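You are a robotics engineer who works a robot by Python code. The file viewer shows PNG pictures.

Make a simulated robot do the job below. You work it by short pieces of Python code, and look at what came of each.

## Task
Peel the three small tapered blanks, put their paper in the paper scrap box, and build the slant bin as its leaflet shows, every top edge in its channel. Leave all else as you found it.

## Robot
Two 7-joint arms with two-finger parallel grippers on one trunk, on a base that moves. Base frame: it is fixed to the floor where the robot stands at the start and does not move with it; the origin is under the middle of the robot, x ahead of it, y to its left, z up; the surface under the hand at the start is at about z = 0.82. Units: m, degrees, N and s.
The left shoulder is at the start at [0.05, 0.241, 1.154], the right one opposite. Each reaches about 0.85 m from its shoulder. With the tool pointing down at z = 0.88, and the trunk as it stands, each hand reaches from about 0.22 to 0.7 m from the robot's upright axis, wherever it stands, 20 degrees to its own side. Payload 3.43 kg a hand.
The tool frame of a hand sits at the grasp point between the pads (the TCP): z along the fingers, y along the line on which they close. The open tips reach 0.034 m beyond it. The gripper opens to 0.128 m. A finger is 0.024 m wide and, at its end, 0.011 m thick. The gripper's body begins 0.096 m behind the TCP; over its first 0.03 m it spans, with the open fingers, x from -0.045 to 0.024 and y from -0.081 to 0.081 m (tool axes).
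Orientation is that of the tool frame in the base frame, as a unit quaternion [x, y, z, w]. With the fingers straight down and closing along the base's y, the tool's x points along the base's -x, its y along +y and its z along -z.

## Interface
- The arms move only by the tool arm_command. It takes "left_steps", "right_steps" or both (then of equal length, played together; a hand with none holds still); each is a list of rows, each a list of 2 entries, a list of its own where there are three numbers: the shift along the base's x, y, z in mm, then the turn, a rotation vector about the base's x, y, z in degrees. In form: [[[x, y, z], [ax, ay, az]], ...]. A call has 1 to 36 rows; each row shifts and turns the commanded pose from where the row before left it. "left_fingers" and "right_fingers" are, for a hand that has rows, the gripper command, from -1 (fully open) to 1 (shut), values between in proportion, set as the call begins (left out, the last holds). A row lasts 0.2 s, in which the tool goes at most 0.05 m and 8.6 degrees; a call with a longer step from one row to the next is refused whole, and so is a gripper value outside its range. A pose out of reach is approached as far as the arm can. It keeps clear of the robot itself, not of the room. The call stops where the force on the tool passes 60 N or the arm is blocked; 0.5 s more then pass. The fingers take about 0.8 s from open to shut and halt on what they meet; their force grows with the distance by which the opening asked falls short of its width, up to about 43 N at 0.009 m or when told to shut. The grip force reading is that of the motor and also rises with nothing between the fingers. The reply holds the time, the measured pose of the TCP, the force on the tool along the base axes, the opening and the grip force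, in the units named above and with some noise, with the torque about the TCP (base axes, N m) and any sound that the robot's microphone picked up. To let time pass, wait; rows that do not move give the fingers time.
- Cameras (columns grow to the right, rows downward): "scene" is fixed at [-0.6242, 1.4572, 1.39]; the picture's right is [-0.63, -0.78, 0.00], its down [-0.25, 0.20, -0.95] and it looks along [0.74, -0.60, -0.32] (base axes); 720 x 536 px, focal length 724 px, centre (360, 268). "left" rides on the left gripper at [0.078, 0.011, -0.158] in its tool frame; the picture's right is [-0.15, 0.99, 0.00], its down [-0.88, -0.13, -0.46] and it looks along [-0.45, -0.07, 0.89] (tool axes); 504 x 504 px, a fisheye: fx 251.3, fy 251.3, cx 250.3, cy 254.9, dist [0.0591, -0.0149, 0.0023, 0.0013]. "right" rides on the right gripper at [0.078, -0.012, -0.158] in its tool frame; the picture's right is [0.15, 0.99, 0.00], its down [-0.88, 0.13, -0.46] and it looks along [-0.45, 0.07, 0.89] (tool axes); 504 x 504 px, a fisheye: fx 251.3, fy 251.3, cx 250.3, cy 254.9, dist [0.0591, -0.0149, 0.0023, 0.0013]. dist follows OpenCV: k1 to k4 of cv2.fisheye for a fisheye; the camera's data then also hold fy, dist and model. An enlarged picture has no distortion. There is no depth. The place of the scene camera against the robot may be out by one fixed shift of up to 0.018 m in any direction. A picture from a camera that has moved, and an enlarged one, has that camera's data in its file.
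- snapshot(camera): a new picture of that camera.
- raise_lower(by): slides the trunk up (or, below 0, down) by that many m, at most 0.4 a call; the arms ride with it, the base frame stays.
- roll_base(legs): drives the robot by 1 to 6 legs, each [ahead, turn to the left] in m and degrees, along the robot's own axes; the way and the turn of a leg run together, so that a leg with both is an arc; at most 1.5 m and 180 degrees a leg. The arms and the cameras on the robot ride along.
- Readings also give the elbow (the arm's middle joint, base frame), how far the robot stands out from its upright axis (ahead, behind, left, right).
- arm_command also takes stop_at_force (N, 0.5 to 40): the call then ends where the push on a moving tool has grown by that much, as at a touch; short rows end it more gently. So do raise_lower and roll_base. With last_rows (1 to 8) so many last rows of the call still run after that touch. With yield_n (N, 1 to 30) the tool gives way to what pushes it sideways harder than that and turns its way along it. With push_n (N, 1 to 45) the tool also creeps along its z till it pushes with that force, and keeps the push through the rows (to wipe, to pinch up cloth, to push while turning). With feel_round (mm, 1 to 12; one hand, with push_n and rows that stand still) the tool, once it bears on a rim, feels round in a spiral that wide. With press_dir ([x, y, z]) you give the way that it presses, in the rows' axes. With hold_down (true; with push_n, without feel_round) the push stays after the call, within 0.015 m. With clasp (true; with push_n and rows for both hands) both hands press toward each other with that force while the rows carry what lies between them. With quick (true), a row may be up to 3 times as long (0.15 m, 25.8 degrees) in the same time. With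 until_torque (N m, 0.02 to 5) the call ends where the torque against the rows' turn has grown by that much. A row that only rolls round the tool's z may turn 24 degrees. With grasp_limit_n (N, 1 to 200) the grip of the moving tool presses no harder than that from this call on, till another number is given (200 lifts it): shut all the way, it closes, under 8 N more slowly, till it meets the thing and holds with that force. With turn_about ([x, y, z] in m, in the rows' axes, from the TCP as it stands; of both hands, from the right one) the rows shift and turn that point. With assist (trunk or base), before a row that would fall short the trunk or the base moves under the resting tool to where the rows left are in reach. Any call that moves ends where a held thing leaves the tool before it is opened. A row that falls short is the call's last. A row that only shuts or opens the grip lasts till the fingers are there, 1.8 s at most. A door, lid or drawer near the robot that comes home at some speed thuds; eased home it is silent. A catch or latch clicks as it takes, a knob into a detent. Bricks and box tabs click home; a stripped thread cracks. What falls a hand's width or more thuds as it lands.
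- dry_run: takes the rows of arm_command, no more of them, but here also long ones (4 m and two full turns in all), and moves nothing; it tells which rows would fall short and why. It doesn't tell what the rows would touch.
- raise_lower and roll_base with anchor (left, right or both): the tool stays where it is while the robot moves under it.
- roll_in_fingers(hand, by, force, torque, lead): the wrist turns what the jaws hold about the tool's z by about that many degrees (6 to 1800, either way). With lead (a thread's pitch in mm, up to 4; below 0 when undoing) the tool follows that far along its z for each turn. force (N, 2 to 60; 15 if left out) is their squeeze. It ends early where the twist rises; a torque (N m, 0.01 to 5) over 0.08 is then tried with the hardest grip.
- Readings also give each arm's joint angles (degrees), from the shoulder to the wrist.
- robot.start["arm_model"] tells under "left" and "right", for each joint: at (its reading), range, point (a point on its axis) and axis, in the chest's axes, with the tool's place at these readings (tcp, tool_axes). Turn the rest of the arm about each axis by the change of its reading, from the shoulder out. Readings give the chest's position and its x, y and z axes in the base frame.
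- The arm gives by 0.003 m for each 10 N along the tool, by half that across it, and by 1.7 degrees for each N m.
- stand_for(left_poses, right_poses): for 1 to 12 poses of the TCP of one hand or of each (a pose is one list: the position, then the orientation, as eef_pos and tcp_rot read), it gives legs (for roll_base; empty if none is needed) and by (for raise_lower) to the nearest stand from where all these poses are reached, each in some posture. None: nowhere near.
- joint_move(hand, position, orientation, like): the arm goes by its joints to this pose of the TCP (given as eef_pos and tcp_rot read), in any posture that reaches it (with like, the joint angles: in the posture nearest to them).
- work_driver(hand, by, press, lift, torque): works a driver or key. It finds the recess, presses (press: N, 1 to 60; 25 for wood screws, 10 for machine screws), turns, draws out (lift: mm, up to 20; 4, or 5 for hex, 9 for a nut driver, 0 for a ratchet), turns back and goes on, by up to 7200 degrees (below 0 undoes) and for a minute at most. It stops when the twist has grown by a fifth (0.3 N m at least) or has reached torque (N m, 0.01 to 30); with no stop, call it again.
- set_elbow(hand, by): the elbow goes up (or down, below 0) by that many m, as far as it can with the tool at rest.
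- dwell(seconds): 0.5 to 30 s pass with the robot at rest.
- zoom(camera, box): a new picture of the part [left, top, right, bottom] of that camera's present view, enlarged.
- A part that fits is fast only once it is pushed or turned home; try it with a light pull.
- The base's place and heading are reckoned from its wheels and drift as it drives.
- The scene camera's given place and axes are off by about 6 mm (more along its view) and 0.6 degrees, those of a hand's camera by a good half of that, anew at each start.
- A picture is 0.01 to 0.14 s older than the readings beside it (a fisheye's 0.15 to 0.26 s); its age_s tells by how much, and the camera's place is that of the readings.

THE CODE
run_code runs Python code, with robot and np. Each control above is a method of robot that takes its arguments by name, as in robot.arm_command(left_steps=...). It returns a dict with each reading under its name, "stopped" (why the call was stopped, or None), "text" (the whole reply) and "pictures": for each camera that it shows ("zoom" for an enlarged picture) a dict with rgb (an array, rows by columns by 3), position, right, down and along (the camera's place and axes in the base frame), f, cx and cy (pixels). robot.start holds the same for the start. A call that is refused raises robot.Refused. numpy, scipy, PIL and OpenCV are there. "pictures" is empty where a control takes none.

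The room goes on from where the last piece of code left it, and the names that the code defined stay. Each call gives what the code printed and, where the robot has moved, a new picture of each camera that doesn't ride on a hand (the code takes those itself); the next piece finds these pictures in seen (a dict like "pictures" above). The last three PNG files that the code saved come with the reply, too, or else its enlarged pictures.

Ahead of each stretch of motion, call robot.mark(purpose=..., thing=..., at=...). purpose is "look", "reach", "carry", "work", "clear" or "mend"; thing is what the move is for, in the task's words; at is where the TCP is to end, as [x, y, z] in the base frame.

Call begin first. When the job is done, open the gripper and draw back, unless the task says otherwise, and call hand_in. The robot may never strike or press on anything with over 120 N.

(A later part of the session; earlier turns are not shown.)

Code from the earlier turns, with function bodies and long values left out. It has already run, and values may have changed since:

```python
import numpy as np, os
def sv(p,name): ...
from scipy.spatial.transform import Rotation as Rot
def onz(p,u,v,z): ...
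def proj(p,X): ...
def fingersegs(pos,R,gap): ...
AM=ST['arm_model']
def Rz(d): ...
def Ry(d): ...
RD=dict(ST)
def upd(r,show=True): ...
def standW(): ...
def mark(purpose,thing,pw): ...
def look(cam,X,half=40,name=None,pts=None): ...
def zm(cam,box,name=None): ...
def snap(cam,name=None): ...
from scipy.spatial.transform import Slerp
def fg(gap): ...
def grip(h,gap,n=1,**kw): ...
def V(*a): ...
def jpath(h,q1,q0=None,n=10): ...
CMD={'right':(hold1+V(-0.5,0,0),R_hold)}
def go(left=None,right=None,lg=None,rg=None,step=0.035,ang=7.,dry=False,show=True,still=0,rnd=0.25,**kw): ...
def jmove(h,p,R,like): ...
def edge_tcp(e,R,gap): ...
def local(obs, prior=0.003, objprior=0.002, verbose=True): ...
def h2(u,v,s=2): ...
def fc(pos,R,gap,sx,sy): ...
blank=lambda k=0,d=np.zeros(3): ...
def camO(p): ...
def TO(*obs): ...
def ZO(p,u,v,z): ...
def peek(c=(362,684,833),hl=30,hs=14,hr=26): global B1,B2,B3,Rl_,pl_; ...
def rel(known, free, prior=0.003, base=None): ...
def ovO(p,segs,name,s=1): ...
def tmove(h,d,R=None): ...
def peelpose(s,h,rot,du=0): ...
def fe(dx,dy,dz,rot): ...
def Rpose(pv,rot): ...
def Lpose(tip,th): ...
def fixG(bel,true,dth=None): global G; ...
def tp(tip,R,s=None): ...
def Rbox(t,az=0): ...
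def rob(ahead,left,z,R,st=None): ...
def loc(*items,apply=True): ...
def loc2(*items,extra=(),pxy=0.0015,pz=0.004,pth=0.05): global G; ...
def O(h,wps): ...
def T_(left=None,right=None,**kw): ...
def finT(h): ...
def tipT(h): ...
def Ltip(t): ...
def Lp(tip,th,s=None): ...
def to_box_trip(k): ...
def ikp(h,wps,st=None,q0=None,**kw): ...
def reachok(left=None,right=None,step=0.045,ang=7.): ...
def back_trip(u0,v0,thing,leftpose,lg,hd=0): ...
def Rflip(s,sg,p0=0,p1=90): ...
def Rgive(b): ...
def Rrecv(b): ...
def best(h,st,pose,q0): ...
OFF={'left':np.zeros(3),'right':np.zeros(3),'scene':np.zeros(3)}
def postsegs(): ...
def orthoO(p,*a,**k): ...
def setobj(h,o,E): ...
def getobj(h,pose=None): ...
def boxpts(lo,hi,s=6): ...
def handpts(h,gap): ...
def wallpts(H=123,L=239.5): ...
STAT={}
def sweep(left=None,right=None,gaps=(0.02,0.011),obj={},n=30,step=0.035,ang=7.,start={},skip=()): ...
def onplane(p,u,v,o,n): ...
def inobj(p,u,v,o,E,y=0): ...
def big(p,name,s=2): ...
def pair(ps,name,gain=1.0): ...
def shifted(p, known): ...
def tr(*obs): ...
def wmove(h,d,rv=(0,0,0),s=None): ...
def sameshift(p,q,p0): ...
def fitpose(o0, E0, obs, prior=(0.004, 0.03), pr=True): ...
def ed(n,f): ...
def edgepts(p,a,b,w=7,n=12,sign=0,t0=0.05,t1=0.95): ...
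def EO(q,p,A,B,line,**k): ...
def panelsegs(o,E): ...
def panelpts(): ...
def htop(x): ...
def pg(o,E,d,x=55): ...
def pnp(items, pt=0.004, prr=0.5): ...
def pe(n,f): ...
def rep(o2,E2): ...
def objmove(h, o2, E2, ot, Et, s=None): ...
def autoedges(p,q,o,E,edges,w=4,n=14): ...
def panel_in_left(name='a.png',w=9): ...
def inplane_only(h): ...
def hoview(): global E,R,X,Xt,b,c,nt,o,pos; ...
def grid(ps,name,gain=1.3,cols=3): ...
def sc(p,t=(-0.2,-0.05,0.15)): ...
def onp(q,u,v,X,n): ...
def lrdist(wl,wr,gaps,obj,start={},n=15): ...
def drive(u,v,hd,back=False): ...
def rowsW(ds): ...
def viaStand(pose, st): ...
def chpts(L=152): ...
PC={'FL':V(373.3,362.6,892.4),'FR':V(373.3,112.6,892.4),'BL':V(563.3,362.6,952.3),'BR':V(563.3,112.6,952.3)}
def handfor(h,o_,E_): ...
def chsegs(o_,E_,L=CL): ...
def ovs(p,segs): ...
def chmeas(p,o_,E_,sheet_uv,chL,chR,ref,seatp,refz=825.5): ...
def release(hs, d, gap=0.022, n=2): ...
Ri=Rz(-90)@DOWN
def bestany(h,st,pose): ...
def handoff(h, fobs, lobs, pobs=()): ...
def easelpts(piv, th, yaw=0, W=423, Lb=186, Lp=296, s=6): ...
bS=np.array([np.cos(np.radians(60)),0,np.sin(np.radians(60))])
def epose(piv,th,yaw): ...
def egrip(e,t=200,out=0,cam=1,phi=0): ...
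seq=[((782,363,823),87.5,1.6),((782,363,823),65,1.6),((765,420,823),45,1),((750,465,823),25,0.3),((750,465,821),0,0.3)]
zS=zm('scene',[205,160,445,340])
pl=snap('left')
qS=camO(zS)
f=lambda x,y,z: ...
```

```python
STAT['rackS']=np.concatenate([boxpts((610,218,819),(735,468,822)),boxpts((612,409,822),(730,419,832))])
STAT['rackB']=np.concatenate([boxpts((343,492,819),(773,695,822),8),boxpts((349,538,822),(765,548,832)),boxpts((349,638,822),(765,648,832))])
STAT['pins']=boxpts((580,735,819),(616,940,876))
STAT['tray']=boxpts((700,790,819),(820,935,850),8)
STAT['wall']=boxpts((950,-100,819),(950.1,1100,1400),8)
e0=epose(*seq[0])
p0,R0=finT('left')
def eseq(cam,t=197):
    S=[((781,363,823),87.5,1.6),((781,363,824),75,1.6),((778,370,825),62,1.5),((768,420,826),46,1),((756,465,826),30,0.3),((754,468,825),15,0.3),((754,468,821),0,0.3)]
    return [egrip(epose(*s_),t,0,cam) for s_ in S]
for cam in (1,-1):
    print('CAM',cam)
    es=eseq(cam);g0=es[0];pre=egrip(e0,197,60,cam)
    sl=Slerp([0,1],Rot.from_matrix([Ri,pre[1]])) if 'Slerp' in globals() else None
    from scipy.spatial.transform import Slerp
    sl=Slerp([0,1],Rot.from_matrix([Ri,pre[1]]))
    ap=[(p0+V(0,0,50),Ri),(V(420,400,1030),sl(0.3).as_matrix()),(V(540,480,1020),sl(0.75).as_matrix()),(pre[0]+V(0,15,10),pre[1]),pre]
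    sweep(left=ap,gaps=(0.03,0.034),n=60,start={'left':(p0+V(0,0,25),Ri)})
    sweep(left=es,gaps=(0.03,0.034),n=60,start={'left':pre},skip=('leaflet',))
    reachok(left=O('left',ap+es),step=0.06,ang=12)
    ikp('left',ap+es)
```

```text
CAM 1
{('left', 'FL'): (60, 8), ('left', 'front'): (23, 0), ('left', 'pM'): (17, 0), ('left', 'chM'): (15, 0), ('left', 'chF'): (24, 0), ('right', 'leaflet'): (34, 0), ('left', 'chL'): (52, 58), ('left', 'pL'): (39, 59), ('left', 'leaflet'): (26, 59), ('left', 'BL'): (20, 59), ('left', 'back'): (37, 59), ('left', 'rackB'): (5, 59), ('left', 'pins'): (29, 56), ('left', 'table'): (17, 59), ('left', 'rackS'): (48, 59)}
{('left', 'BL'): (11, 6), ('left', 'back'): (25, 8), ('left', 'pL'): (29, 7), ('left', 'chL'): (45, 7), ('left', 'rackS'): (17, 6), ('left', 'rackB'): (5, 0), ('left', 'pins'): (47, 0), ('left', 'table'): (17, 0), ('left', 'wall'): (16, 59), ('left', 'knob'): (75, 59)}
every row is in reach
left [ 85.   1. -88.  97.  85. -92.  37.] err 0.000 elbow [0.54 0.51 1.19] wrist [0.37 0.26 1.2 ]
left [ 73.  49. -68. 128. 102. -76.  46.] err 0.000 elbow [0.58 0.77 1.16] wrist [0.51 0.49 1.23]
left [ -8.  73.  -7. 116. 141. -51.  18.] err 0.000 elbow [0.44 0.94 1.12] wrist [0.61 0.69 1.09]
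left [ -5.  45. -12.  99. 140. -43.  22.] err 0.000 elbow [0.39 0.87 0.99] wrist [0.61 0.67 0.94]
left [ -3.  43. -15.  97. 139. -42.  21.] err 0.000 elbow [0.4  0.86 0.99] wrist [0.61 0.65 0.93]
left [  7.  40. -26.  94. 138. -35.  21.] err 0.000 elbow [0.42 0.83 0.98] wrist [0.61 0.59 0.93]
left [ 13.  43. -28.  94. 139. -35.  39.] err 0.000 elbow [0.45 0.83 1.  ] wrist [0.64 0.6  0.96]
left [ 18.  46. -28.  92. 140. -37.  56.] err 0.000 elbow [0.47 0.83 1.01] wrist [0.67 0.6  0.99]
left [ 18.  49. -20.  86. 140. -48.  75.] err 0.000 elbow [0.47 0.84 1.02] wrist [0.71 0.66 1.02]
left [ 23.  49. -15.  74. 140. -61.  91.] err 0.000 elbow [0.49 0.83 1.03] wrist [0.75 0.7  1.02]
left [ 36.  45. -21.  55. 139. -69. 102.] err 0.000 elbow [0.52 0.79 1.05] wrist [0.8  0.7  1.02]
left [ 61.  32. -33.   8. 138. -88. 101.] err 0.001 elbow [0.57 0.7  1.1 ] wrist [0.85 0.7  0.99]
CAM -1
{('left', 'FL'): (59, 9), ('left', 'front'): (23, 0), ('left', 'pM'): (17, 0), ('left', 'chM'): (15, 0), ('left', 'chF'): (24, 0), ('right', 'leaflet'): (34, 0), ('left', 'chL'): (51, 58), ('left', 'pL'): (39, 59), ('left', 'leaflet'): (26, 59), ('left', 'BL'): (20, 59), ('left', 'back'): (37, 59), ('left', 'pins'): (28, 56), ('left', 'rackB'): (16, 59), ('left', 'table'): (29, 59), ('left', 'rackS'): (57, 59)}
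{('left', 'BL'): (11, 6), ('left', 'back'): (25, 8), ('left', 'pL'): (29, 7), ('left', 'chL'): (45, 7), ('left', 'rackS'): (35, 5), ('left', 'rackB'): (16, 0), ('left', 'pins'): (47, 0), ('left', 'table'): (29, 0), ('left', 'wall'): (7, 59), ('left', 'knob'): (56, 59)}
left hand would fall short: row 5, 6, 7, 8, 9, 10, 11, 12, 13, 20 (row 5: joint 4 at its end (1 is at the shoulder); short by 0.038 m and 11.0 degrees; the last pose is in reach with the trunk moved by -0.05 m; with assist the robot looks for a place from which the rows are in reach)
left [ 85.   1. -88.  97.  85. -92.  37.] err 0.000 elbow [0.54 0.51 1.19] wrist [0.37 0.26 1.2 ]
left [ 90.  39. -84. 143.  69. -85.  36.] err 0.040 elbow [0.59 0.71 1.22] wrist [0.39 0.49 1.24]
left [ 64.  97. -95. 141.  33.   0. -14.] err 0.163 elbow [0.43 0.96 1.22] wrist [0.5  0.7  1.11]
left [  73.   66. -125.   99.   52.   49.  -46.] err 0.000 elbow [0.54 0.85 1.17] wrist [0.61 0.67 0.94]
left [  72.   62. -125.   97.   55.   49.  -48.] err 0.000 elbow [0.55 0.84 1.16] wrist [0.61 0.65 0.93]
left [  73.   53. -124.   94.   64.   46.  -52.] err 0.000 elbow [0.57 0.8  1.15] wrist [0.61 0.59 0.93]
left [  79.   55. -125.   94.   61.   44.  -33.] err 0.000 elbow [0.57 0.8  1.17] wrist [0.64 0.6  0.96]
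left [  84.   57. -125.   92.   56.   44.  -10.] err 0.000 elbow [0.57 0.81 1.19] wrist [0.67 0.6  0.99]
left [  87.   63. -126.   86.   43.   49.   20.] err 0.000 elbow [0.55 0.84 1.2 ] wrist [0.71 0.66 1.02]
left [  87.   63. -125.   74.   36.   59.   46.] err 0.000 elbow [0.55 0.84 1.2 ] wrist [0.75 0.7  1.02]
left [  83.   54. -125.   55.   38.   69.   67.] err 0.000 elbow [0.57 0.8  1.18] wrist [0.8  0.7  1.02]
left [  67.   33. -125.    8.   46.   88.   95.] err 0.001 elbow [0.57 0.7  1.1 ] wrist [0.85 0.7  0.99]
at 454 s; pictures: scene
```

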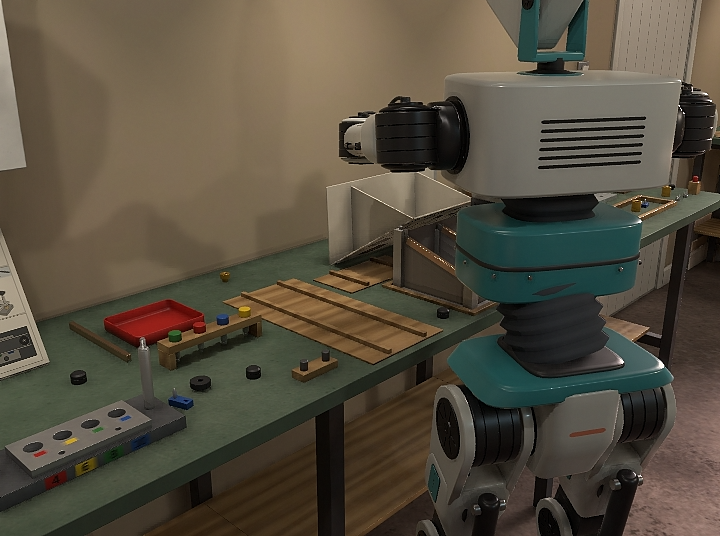

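```python
def eseq(cam=1,t=192,phi=0):
    S=[((781,363,823),87.5,1.6),((781,363,824),75,1.6),((778,370,825),62,1.5),((768,420,826),46,1),((756,465,826),30,0.3),((753,468,825),15,0.3),((753,468,821),0,0.3)]
    return [egrip(epose(*s_),t,0,cam,phi) for s_ in S]
for phi in (-6,):
    g0=egrip(e0,192,0,1,phi);print('tool z',g0[1][:,2].round(2))
phi=-6 if egrip(e0,192,0,1,-6)[1][2,2]<0 else 6
es=eseq(1,190,phi);pre=egrip(e0,205,58,1,phi)
sl=Slerp([0,1],Rot.from_matrix([Ri,pre[1]]))
ap=[(p0+V(0,0,50),Ri),(V(430,390,1030),sl(0.3).as_matrix()),(V(540,460,1020),sl(0.75).as_matrix()),(pre[0]+V(-10,12,30),pre[1]),pre+(0.02,)]
sweep(left=ap,gaps=(0.024,0.034),n=80,start={'left':(p0+V(0,0,25),Ri)})
sweep(left=[egrip(e0,194,30,1,phi)]+es,gaps=(0.024,0.034),n=80,start={'left':pre},skip=('leaflet',))
CMD.pop('left',None)
reachok(left=O('left',ap+es),step=0.06,ang=12)
_=ikp('left',ap+es)
```

```text
tool z [ 0.12 -0.99 -0.06]
{('left', 'FL'): (62, 10), ('left', 'front'): (23, 0), ('left', 'pM'): (18, 0), ('left', 'chM'): (16, 0), ('left', 'chF'): (23, 0), ('right', 'leaflet'): (34, 0), ('left', 'chL'): (45, 76), ('left', 'pL'): (35, 76), ('left', 'leaflet'): (22, 79), ('left', 'BL'): (16, 78), ('left', 'back'): (33, 79), ('left', 'rackB'): (16, 79), ('left', 'pins'): (43, 76), ('left', 'table'): (27, 79), ('left', 'rackS'): (57, 79)}
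{('left', 'BL'): (16, 7), ('left', 'back'): (30, 9), ('left', 'pL'): (35, 8), ('left', 'chL'): (48, 0), ('left', 'rackS'): (22, 8), ('left', 'rackB'): (14, 2), ('left', 'pins'): (46, 0), ('left', 'table'): (22, 6), ('left', 'wall'): (15, 79)}
every row is in reach
left [ 85.   1. -88.  97.  85. -92.  37.] err 0.000 elbow [0.54 0.51 1.19] wrist [0.37 0.26 1.2 ]
left [ 74.  48. -69. 126. 100. -76.  48.] err 0.000 elbow [0.58 0.76 1.16] wrist [0.51 0.48 1.23]
left [  0.  78. -18. 121. 142. -39.  20.] err 0.000 elbow [0.46 0.94 1.15] wrist [0.6  0.68 1.1 ]
left [-10.  52. -14. 112. 140. -27.  26.] err 0.000 elbow [0.39 0.9  1.02] wrist [0.57 0.66 0.98]
left [ -6.  47. -17. 105. 139. -30.  22.] err 0.000 elbow [0.4  0.88 1.  ] wrist [0.58 0.65 0.95]
left [  7.  43. -30.  99. 138. -25.  23.] err 0.000 elbow [0.43 0.84 0.99] wrist [0.59 0.59 0.94]
left [ 15.  48. -34.  99. 139. -24.  42.] err 0.000 elbow [0.46 0.84 1.02] wrist [0.62 0.59 0.98]
left [ 22.  52. -35.  96. 140. -28.  60.] err 0.000 elbow [0.48 0.84 1.04] wrist [0.66 0.6  1.01]
left [ 21.  55. -27.  89. 140. -42.  78.] err 0.000 elbow [0.48 0.86 1.05] wrist [0.7  0.65 1.03]
left [ 25.  54. -22.  76. 140. -57.  93.] err 0.000 elbow [0.49 0.85 1.05] wrist [0.75 0.7  1.04]
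left [ 39.  48. -29.  56. 139. -68. 104.] err 0.000 elbow [0.53 0.8  1.06] wrist [0.81 0.7  1.03]
left [ 63.  33. -40.   8. 138. -89. 102.] err 0.002 elbow [0.57 0.7  1.11] wrist [0.86 0.7  1.01]
at 454 s; pictures: scene
```

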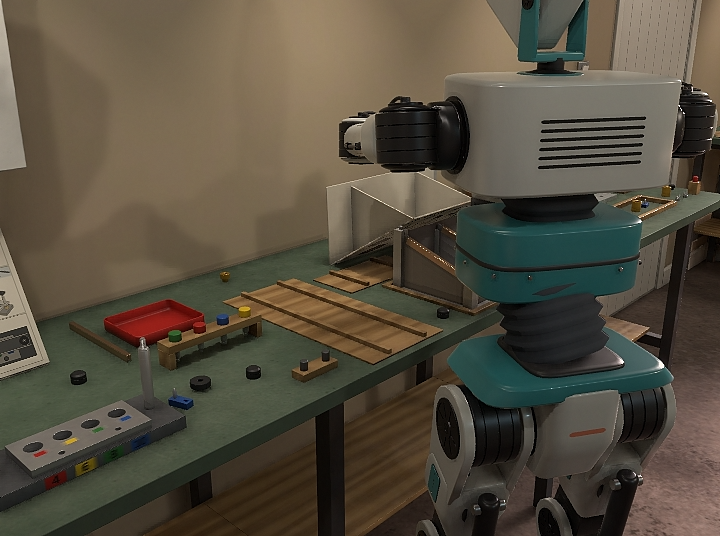

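```python
mark('clear','front channel',p0+V(0,0,50))
release(['left'],(0,0,4.5),gap=0.024,n=2)
CMD.pop('left',None)
mark('mend','leaflet easel: reach for its left edge',ap[3][0])
T_(left=ap[:4],still=2,ang=6.)
pl=snap('left');big(pl,'a.png',2)
```

```text
t 460.4 stopped: None
  * left_mean force [-0.17, -0.02, 0.06]
  * right_mean force [-0.26, -0.12, -0.04]
  * left joints allow a turn about the tool's z of [220.0, -160.0]
  left W [600.8862 429.0817 964.3   ] z [ 0.114 -0.992 -0.053] F [-0.1097 -0.999   0.3   ] gap 0.0242 gf 0.0 q [-5.8, 59.2, -22.1, 111.3, 159.8, -23.4, 10.0] elb [0.42 0.91 1.05]
  right W [466.9524 -16.2174 993.7   ] z [ 0.126 -0.123 -0.984] F [-1.0316 -1.0078  0.    ] gap 0.0341 gf 0.0 q [87.9, 41.9, -85.1, 82.5, -100.1, 87.3, -126.2] elb [ 0.14 -0.01  1.21]
   left fin [599.6 427.6 964.6] err [ 2.1 -3.   1.5] [-0.15 -0.09 -0.18]
at 460 s; pictures: scene, a.png
```

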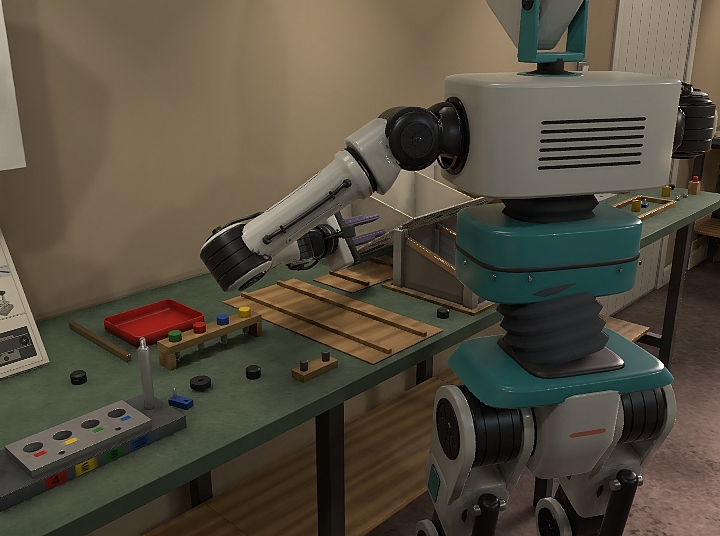

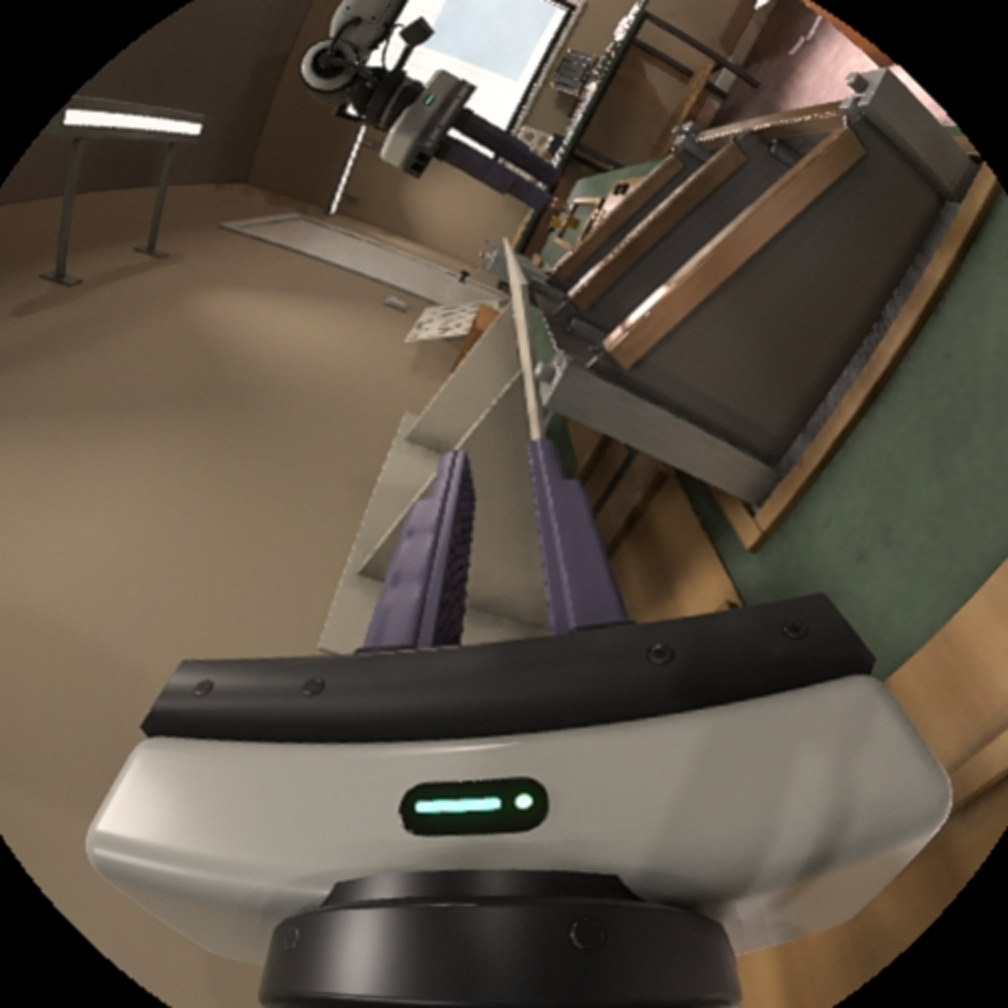

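```python
def esegs(e,W=423):
    o,E=e;L=lambda P:o+np.array(P)/1000@E.T
    b=bS*296
    n_=np.linspace(0,1,12)[:,None]
    return [L(n_*b),L(n_*np.array([186,0,0])),L(b+n_*np.array([0,-W,0])),L(np.array([186,0,0])+n_*np.array([0,-W,0])),L(n_*np.array([0,-W,0]))]
zE=look('left',[V(560,360,960),V(600,360,935)],half=60)
sg=esegs(e0)+postsegs()
zS=zm('scene',[300,170,440,275])
pair([zE,ovs(zE,sg)],'a.png',1.1)
ovO(zS,esegs(e0)+fingersegs('left',0.024) if False else esegs(e0),'b.png',2)
```

```text
at 460 s; pictures: a.png, b.png
```

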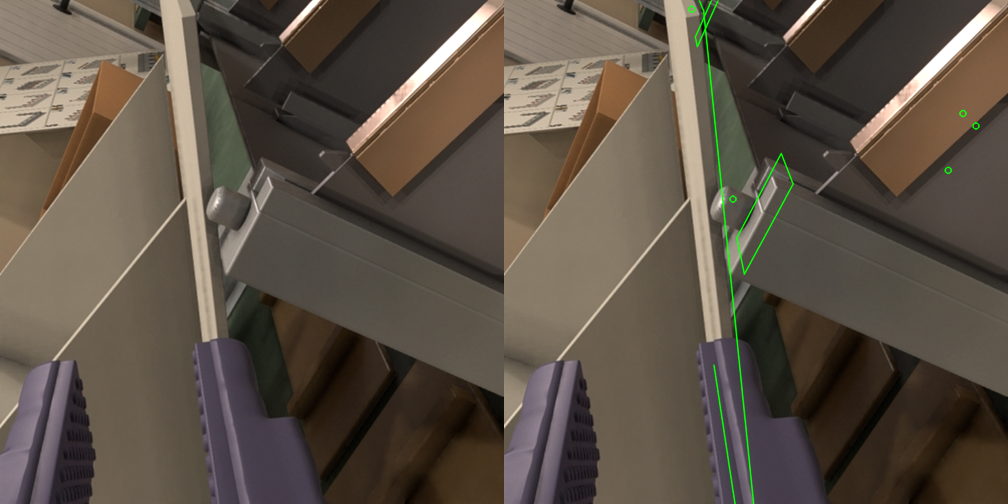

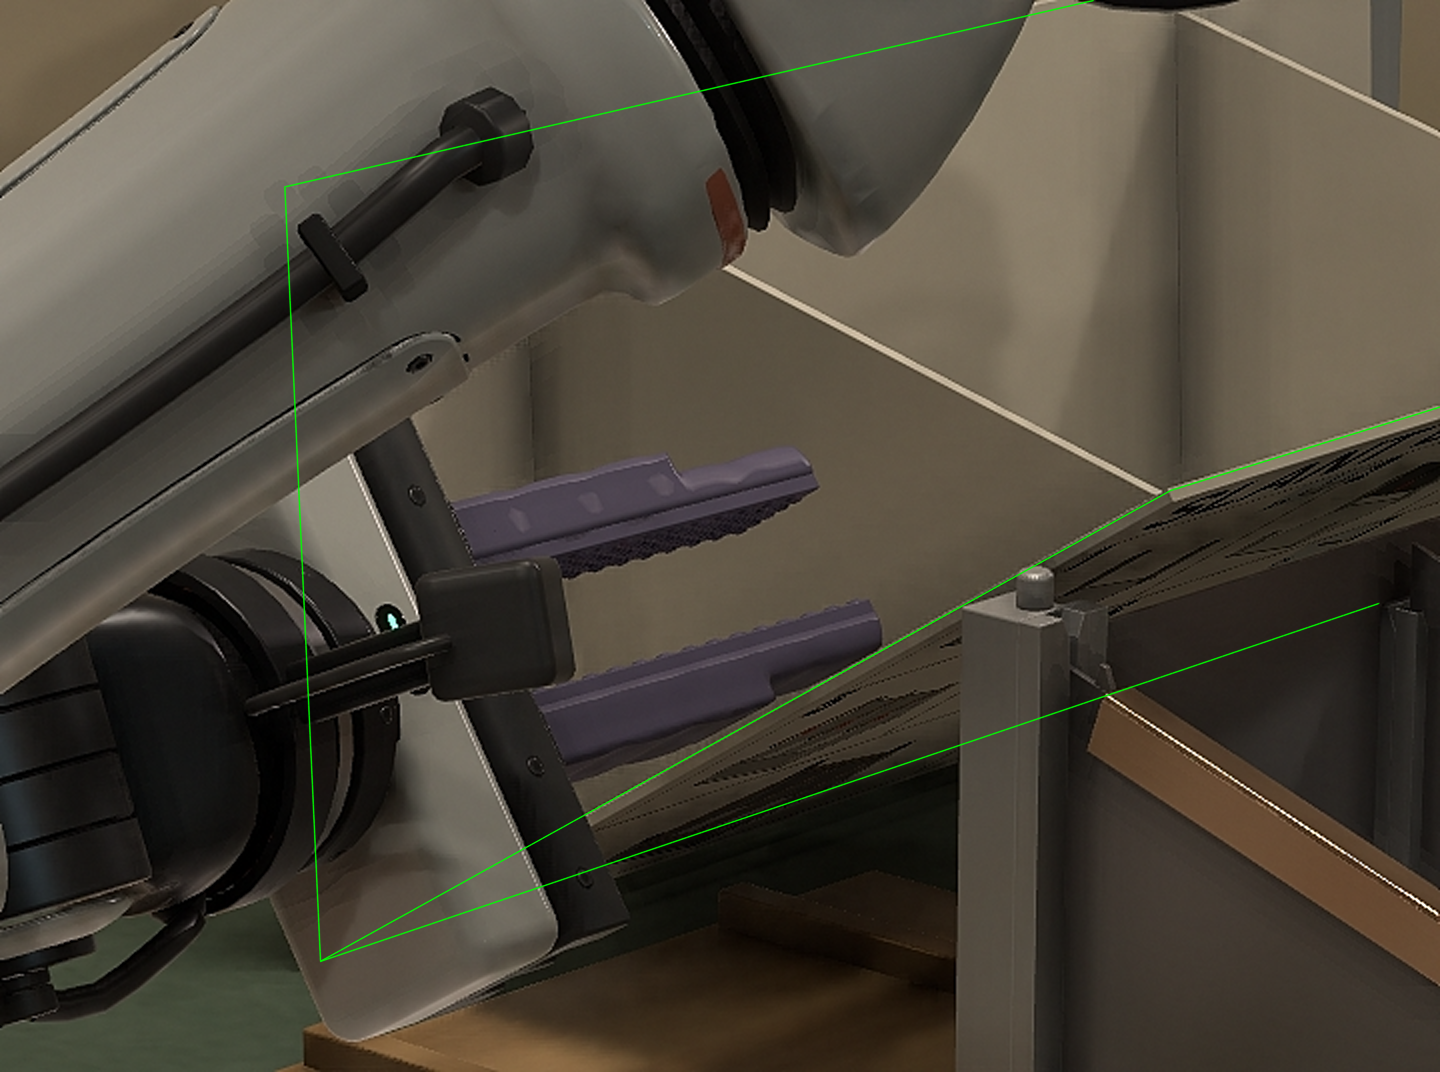

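```python
qE=shifted(zE,[('BLo',224,277),('BLs',273,178),('BLi',262,158)])
q0=camO(zE)
nv=np.array([0,1.,0])
nb=(e0[1]@np.cross(bS,[0,1.,0]));print('normal',nb)
for q in (q0,qE):
    for x,v_ in (((179,14),356.3),((197,180),357),((214,338),358)):
        X=onp(q,*x,(0,v_,0),nv);print(X.round(1),'off plane',((X/1000-e0[0])@nb*1000).round(1),'t',((X/1000-e0[0])@(e0[1]@bS)*1000).round(1))
p1,R1=finT('left');print('tcp off plane',((p1-e0[0])@nb*1000).round(1))
qS=camO(zS)
ft=[p1+R1@V(12,s*12.1,34) for s in (1,-1)]
print(proj(qS,np.array(ft))*2)
ovO(zS,fingersegs(p1,R1,0.0242),'b.png',2)
```

```text
left shift [-1.38 -0.85 -3.17] res [0.44 1.33 0.92]
normal [-0.5371 -0.015  -0.8434]
[534.7 356.3 985.6] off plane -4.2 t 296.0
[563.9 357.  967.1] off plane -4.3 t 261.4
[597.3 358.  946.1] off plane -4.5 t 222.0
[533.3 356.3 982.5] off plane -0.8 t 295.6
[562.3 357.  964.1] off plane -0.9 t 261.2
[595.6 358.  943.2] off plane -1.1 t 221.9
tcp off plane -22.4
[[866.6253 579.3166]
 [820.7134 475.3869]]
at 460 s; pictures: b.png
```

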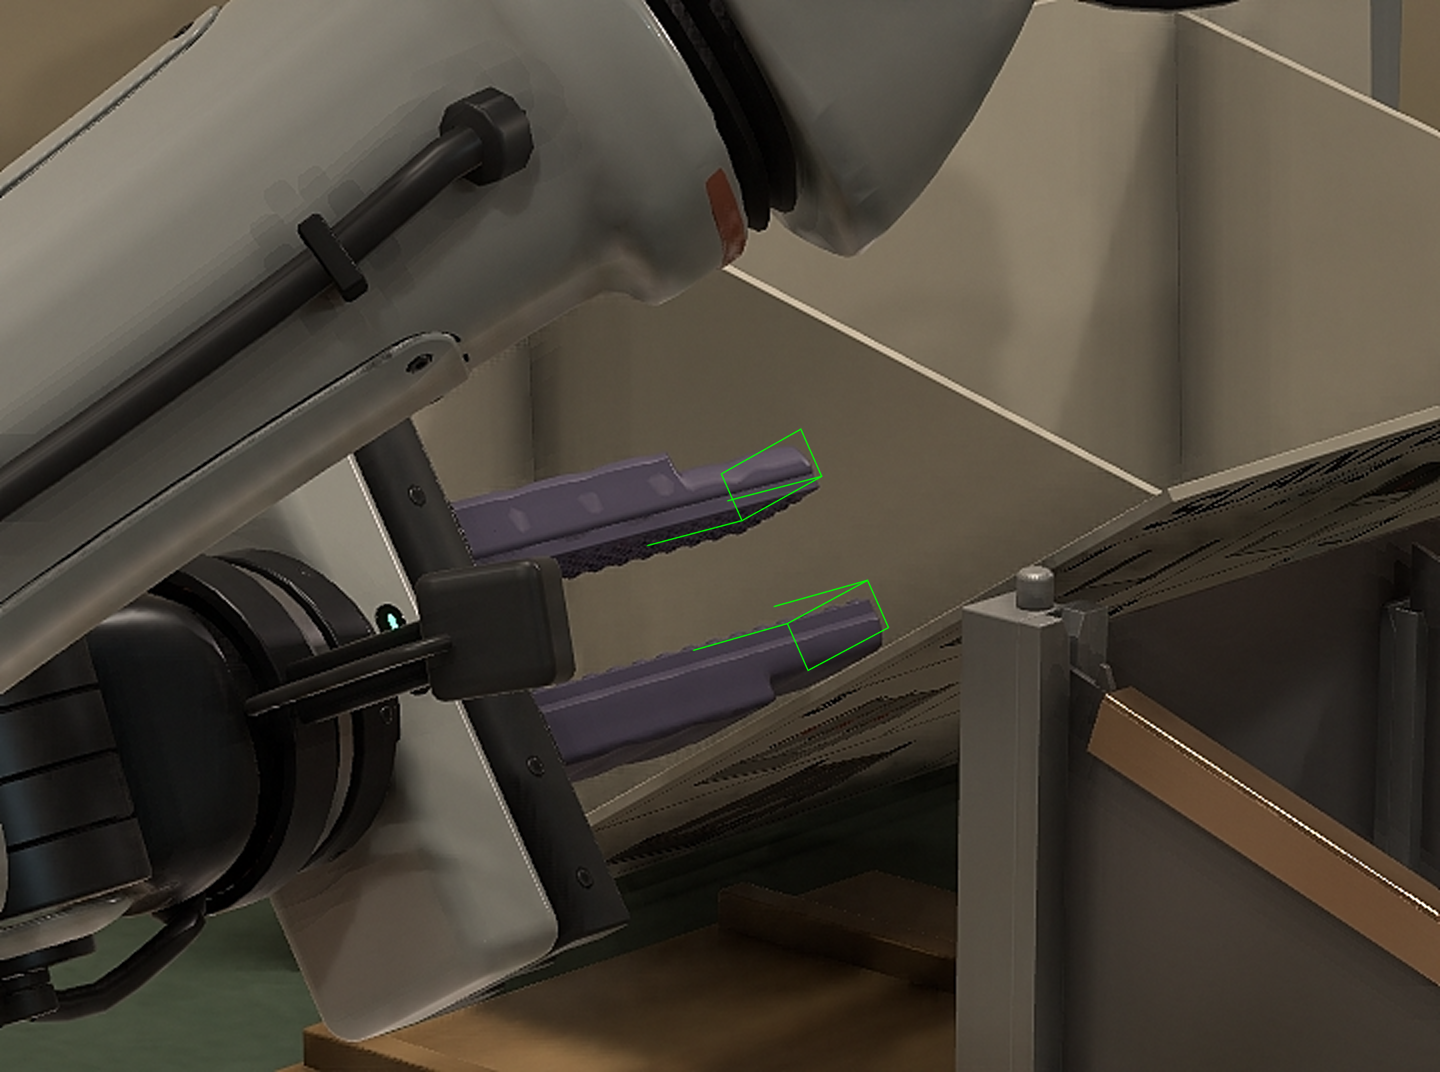

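```python
OFF['left']=OFF['left']+V(-1.4,-0.8,-3.2)
CMD.pop('left',None)
up_=-nb*0.002
w=[(egrip(e0,200,50,1,phi)[0]+up_,pre[1]),(egrip(e0,193,30,1,phi)[0]+up_,pre[1],0.015),(es[0][0]+up_,pre[1],0.015)]
sweep(left=w,gaps=(0.024,0.034),n=40)
```

```text
{('left', 'BL'): (14, 4), ('left', 'leaflet'): (10, 15), ('left', 'back'): (27, 39), ('left', 'pL'): (34, 39), ('left', 'chL'): (45, 3), ('left', 'rackB'): (17, 13), ('left', 'pins'): (47, 1), ('left', 'table'): (21, 39), ('right', 'leaflet'): (34, 0), ('left', 'rackS'): (19, 39)}
at 460 s; pictures: none, as the robot has not moved
```

```python
mark('mend','leaflet easel: pinch its left edge',w[-1][0])
T_(left=w,still=1,stop_at_force=8)
pl=snap('left');zS=zm('scene',[300,170,440,275]);sv(zS,'b.png');big(pl,'a.png',2)
```

```text
t 464.2 stopped: None
  * left joints allow a turn about the tool's z of [210.0, -160.0]
  left W [623.5106 362.7417 930.3   ] z [ 0.124 -0.991 -0.054] F [0.083  0.3913 0.3   ] gap 0.0242 gf 0.1 q [6.8, 43.9, -28.9, 99.3, 138.1, -24.5, 23.9] elb [0.43 0.84 0.99]
  right W [467.0502 -16.2381 993.7   ] z [ 0.126 -0.123 -0.984] F [-0.1541  0.2372  0.3   ] gap 0.0341 gf 0.0 q [87.9, 41.9, -85.1, 82.5, -100.2, 87.2, -126.2] elb [ 0.14 -0.01  1.21]
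   left fin [624.2 361.5 930.6] err [ 0.9 -0.4  0.7] [-0.11  0.03  0.31]
at 464 s; pictures: scene, b.png, a.png
```

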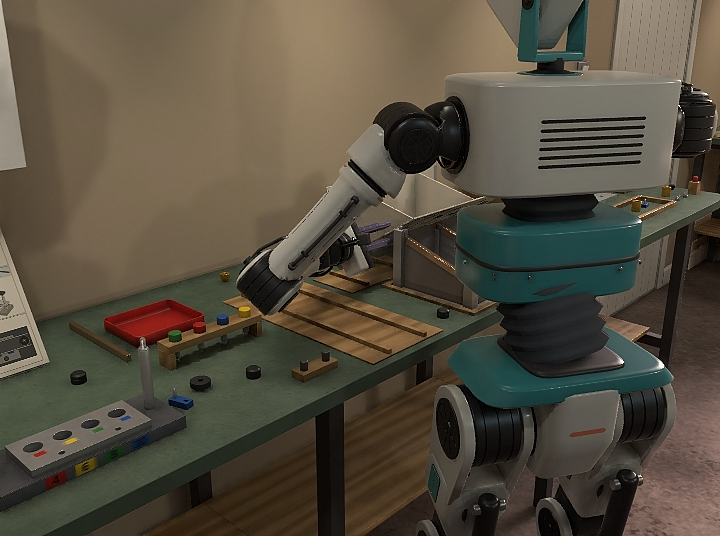

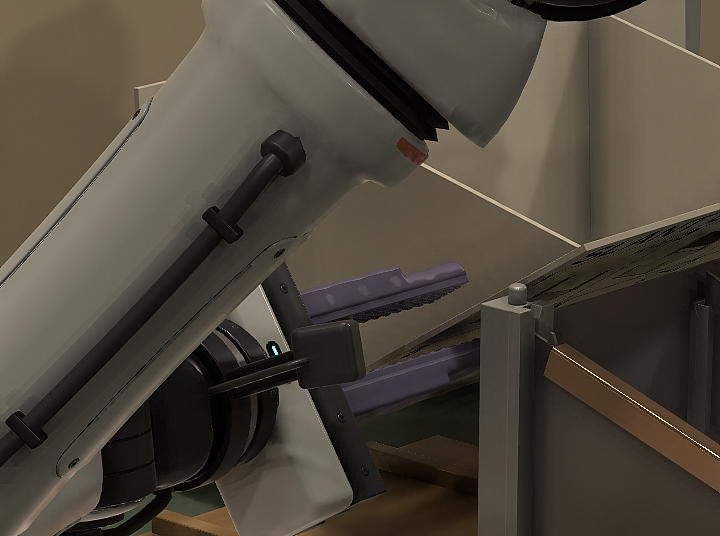

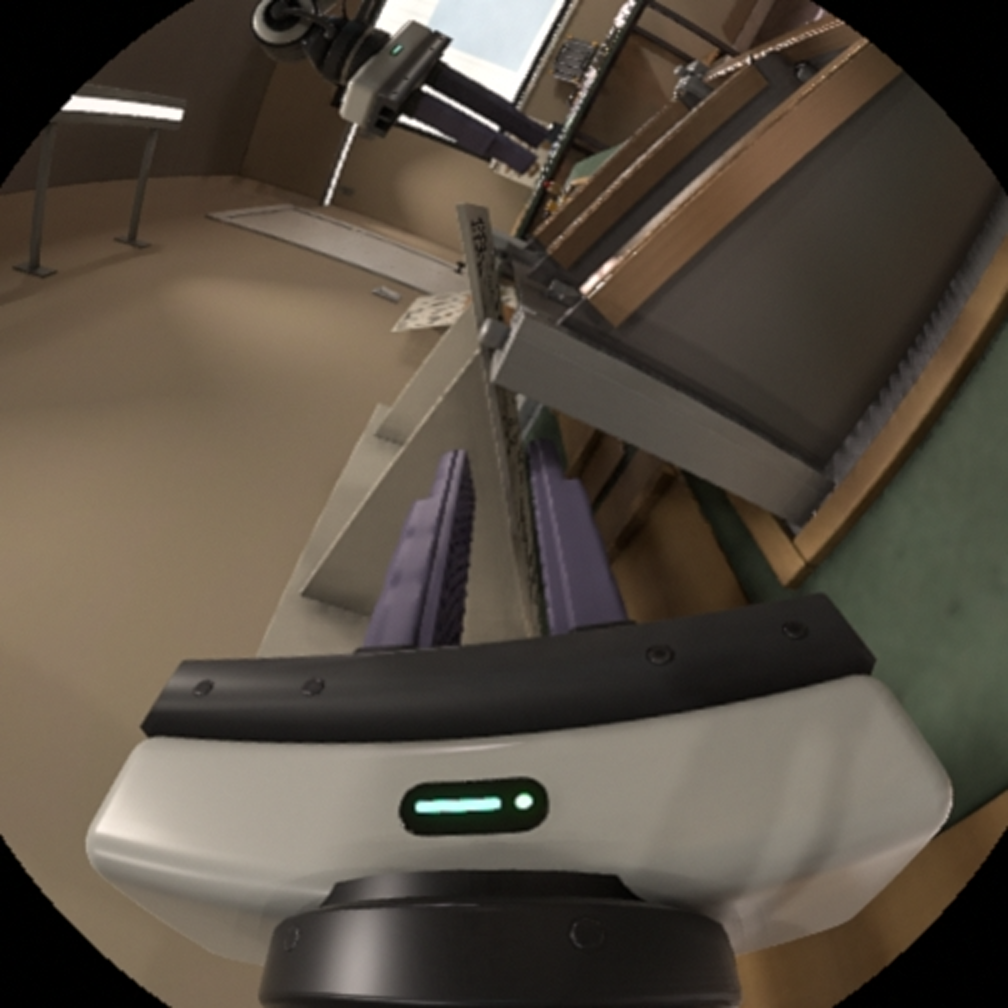

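```python
r=grip('left',0,n=1)
r=upd(robot.dwell(seconds=0.5))
print(r['left_wrist_torque'])
pl=snap('left');zS=zm('scene',[300,170,440,275]);sv(zS,'b.png');big(pl,'a.png',2)
```

```text
t 465.9 stopped: None
  * left_mean force [0.06, 0.01, -0.07]
  * right_mean force [-0.06, 0.03, -0.29]
  * left joints allow a turn about the tool's z of [210.0, -160.0]
  left W [623.0422 362.9433 930.3   ] z [ 0.12  -0.991 -0.063] F [0.2431 0.664  0.4   ] gap 0.0023 gf 43.3 q [7.2, 44.7, -29.6, 99.7, 137.9, -24.0, 24.8] elb [0.43 0.85 0.99]
  right W [467.148  -16.2589 993.7   ] z [ 0.126 -0.123 -0.984] F [-0.3083  0.4743 -0.5   ] gap 0.0341 gf 0.0 q [87.9, 41.9, -85.1, 82.5, -100.2, 87.2, -126.2] elb [ 0.14 -0.01  1.21]
t 466.4 stopped: None
  * left_mean force [-0.4, -0.34, -0.15]
  * right_mean force [0.09, -0.15, -0.56]
  left W [623.1401 362.9226 930.3   ] z [ 0.117 -0.991 -0.065] F [-0.2016 -0.4684  0.3   ] gap 0.0023 gf 42.9 q [7.3, 44.7, -29.6, 99.7, 137.8, -24.1, 24.9] elb [0.43 0.84 0.99]
  right W [467.148  -16.2589 993.7   ] z [ 0.126 -0.123 -0.984] F [ 0.0148 -0.412   0.    ] gap 0.0341 gf 0.0 q [87.9, 41.9, -85.1, 82.5, -100.2, 87.2, -126.2] elb [ 0.14 -0.01  1.21]
[0.23, 0.18, -0.02]
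at 466 s; pictures: scene, b.png, a.png
```

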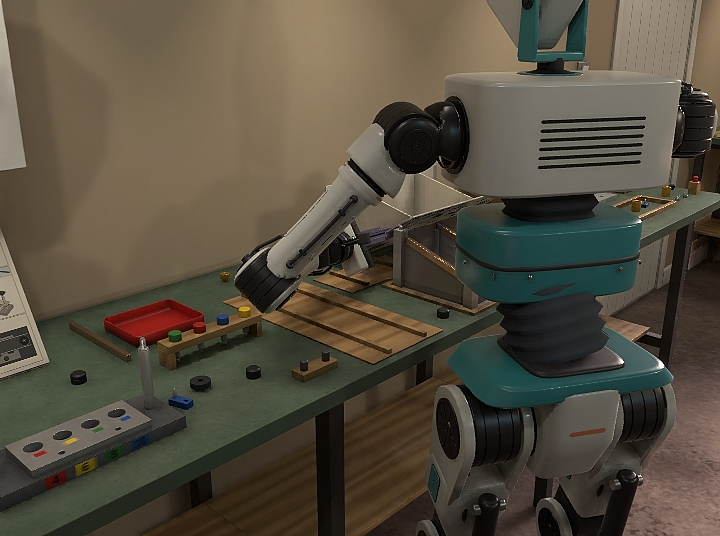

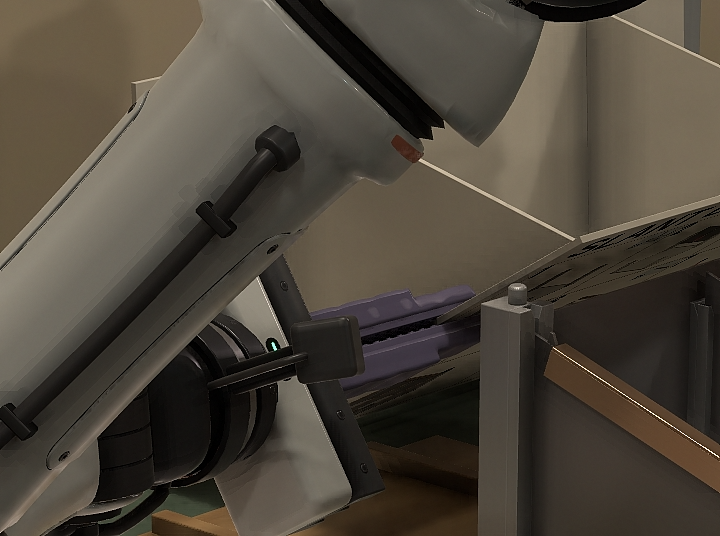

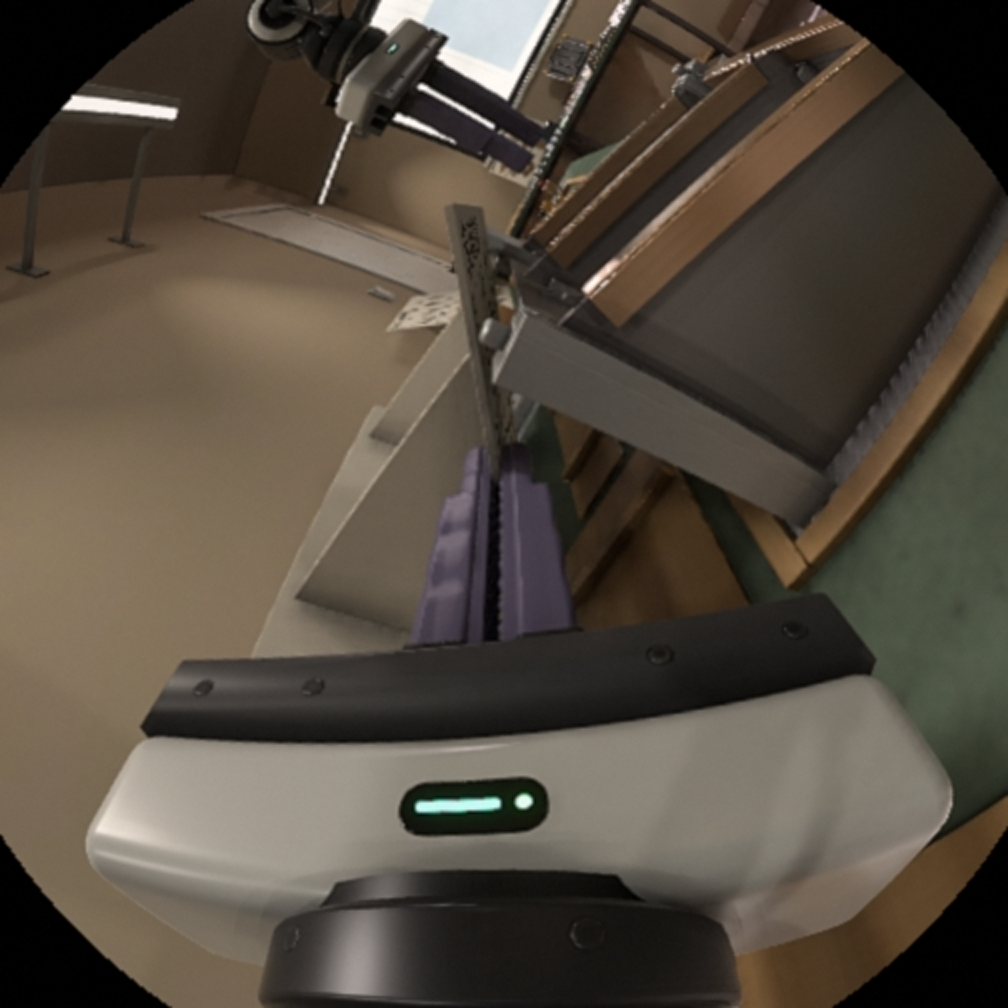

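```python
keys=[(87.5,781,363,823,1.6),(75,781,363,824,1.6),(62,778,370,825,1.5),(46,768,420,826,1),(30,755,465,826,0.3),(15,752,468,825,0.3),(0,752,468,821,0.3)]
K=np.array(keys)[::-1]
def eat(th):
    x=[np.interp(th,K[:,0],K[:,i]) for i in range(1,5)];return epose(x[:3],th,x[3])
w=[egrip(eat(th),190,0,1,phi) for th in (80,72,64,56,48,40,32,26)]
w=[(a,b,0.014) for a,b in w]
mark('mend','leaflet easel: stand it up again',egrip(eat(0),190,0,1,phi)[0])
T_(left=w,still=2,ang=3.5)
print(RD.get('left_wrist_torque'))
pl=snap('left');zS=zm('scene',[230,120,450,285]);ovO(zS,esegs(eat(26)),'b.png',1);big(ovs(pl,esegs(eat(26))),'a.png',2)
```

```text
t 470.8 stopped: None
  * left_mean force [0.98, -0.89, 2.9]
  * right_mean force [-0.42, -0.15, 0.08]
  * left joints allow a turn about the tool's z of [280.0, -80.0]
  left W [ 768.1983  468.9252 1019.7   ] z [ 0.005 -0.995 -0.101] F [ 1.6659 -1.7846  3.5   ] gap 0.0023 gf 42.8 q [29.4, 55.1, -26.7, 72.6, 143.8, -58.4, 94.6] elb [0.5  0.84 1.07]
  right W [467.6164 -16.4605 994.2   ] z [ 0.126 -0.123 -0.984] F [ 0.329  -0.3765  0.    ] gap 0.0341 gf 0.1 q [87.8, 41.9, -85.2, 82.5, -100.2, 87.2, -126.2] elb [ 0.14 -0.01  1.21]
   left fin [ 768.1  468.1 1020.7] err [-0.8 -1.   2.2] [-0.31 -0.43  0.33]
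[0.31, -0.15, 0.07]
at 471 s; pictures: scene, b.png, a.png
```

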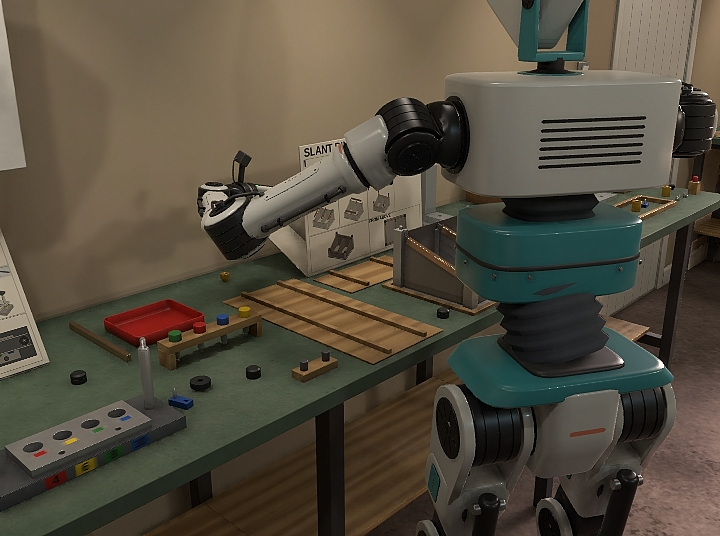

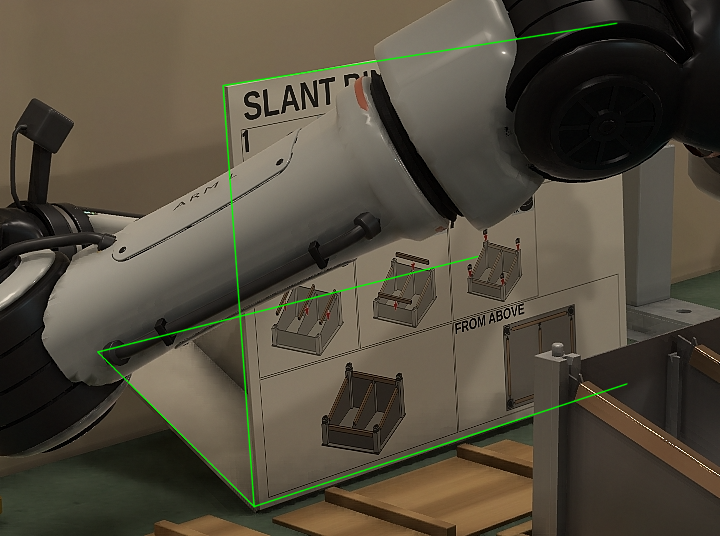

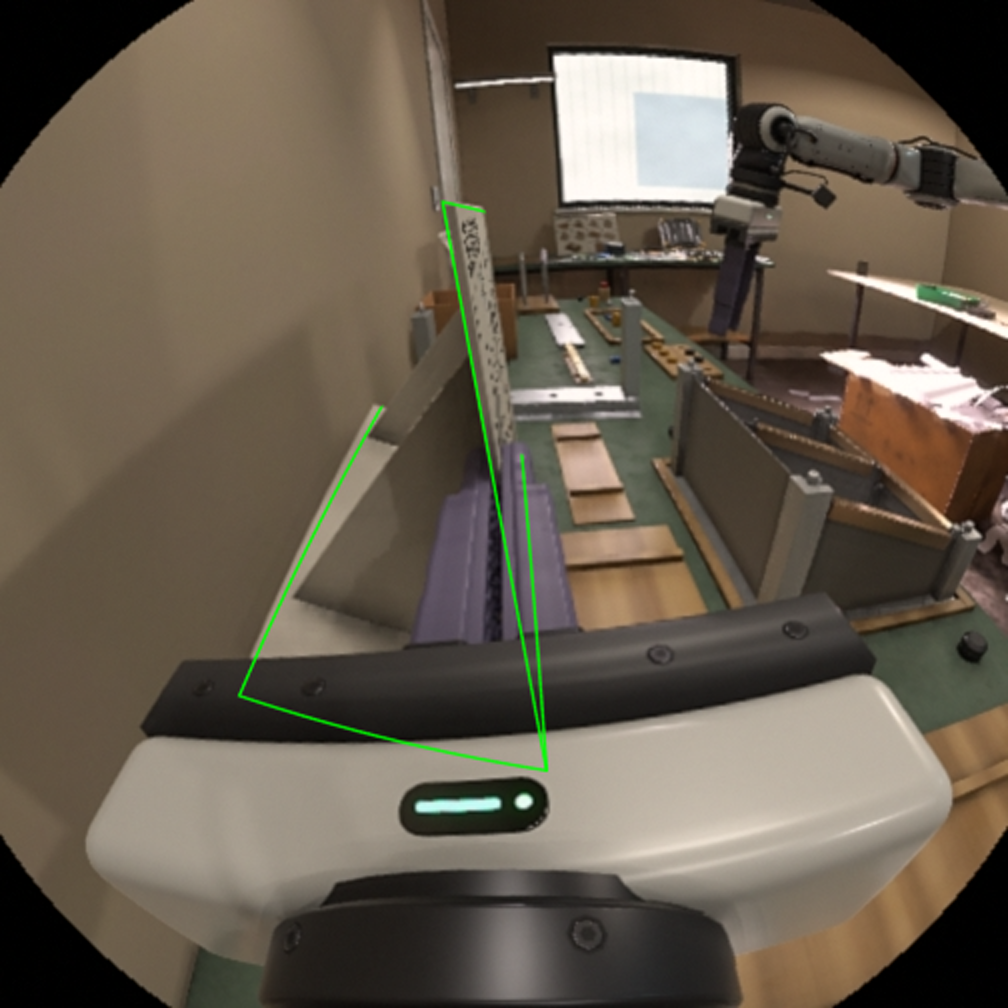

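```python
keys=[(26,754.2,465.8,826,0.3),(15,754,468,826.5,0.3),(0,755,468,824.5,0.3)]
K=np.array(keys)[::-1]
w=[egrip(eat(th),190,0,1,phi)+(0.012,) for th in (20,13,6,0)]
T_(left=w,still=2,ang=3.5,stop_at_force=8)
print(RD.get('left_wrist_torque'))
pl=snap('left');zS=zm('scene',[200,120,420,285]);ovO(zS,esegs(eat(0)),'b.png',1);big(ovs(pl,esegs(eat(0))),'a.png',2)
```

```text
t 474.8 stopped: None
  * left hand out of reach, approached as far as the arm can row 9 (row 9: the arm is stretched; short by 0.004 m and 1.0 degrees)
  * left joints allow a turn about the tool's z of [270.0, -70.0]
  left W [850.053  473.1285 996.6   ] z [-0.037 -0.995 -0.095] F [ 3.1926 -0.3707  5.3   ] gap 0.0026 gf 43.1 q [63.2, 34.5, -41.3, 9.8, 139.3, -88.5, 102.9] elb [0.58 0.7  1.11]
  right W [467.56   -16.2441 994.3   ] z [ 0.126 -0.122 -0.984] F [-0.8448 -0.1274  0.7   ] gap 0.0341 gf 0.0 q [87.7, 41.9, -85.2, 82.5, -100.3, 87.0, -126.2] elb [ 0.14 -0.02  1.21]
   left fin [852.  472.2 996.4] err [0.6 0.4 4.2] [ 0.04 -0.96  0.5 ]
[0.4, 0.37, 0.03]
at 475 s; pictures: scene, b.png, a.png
```

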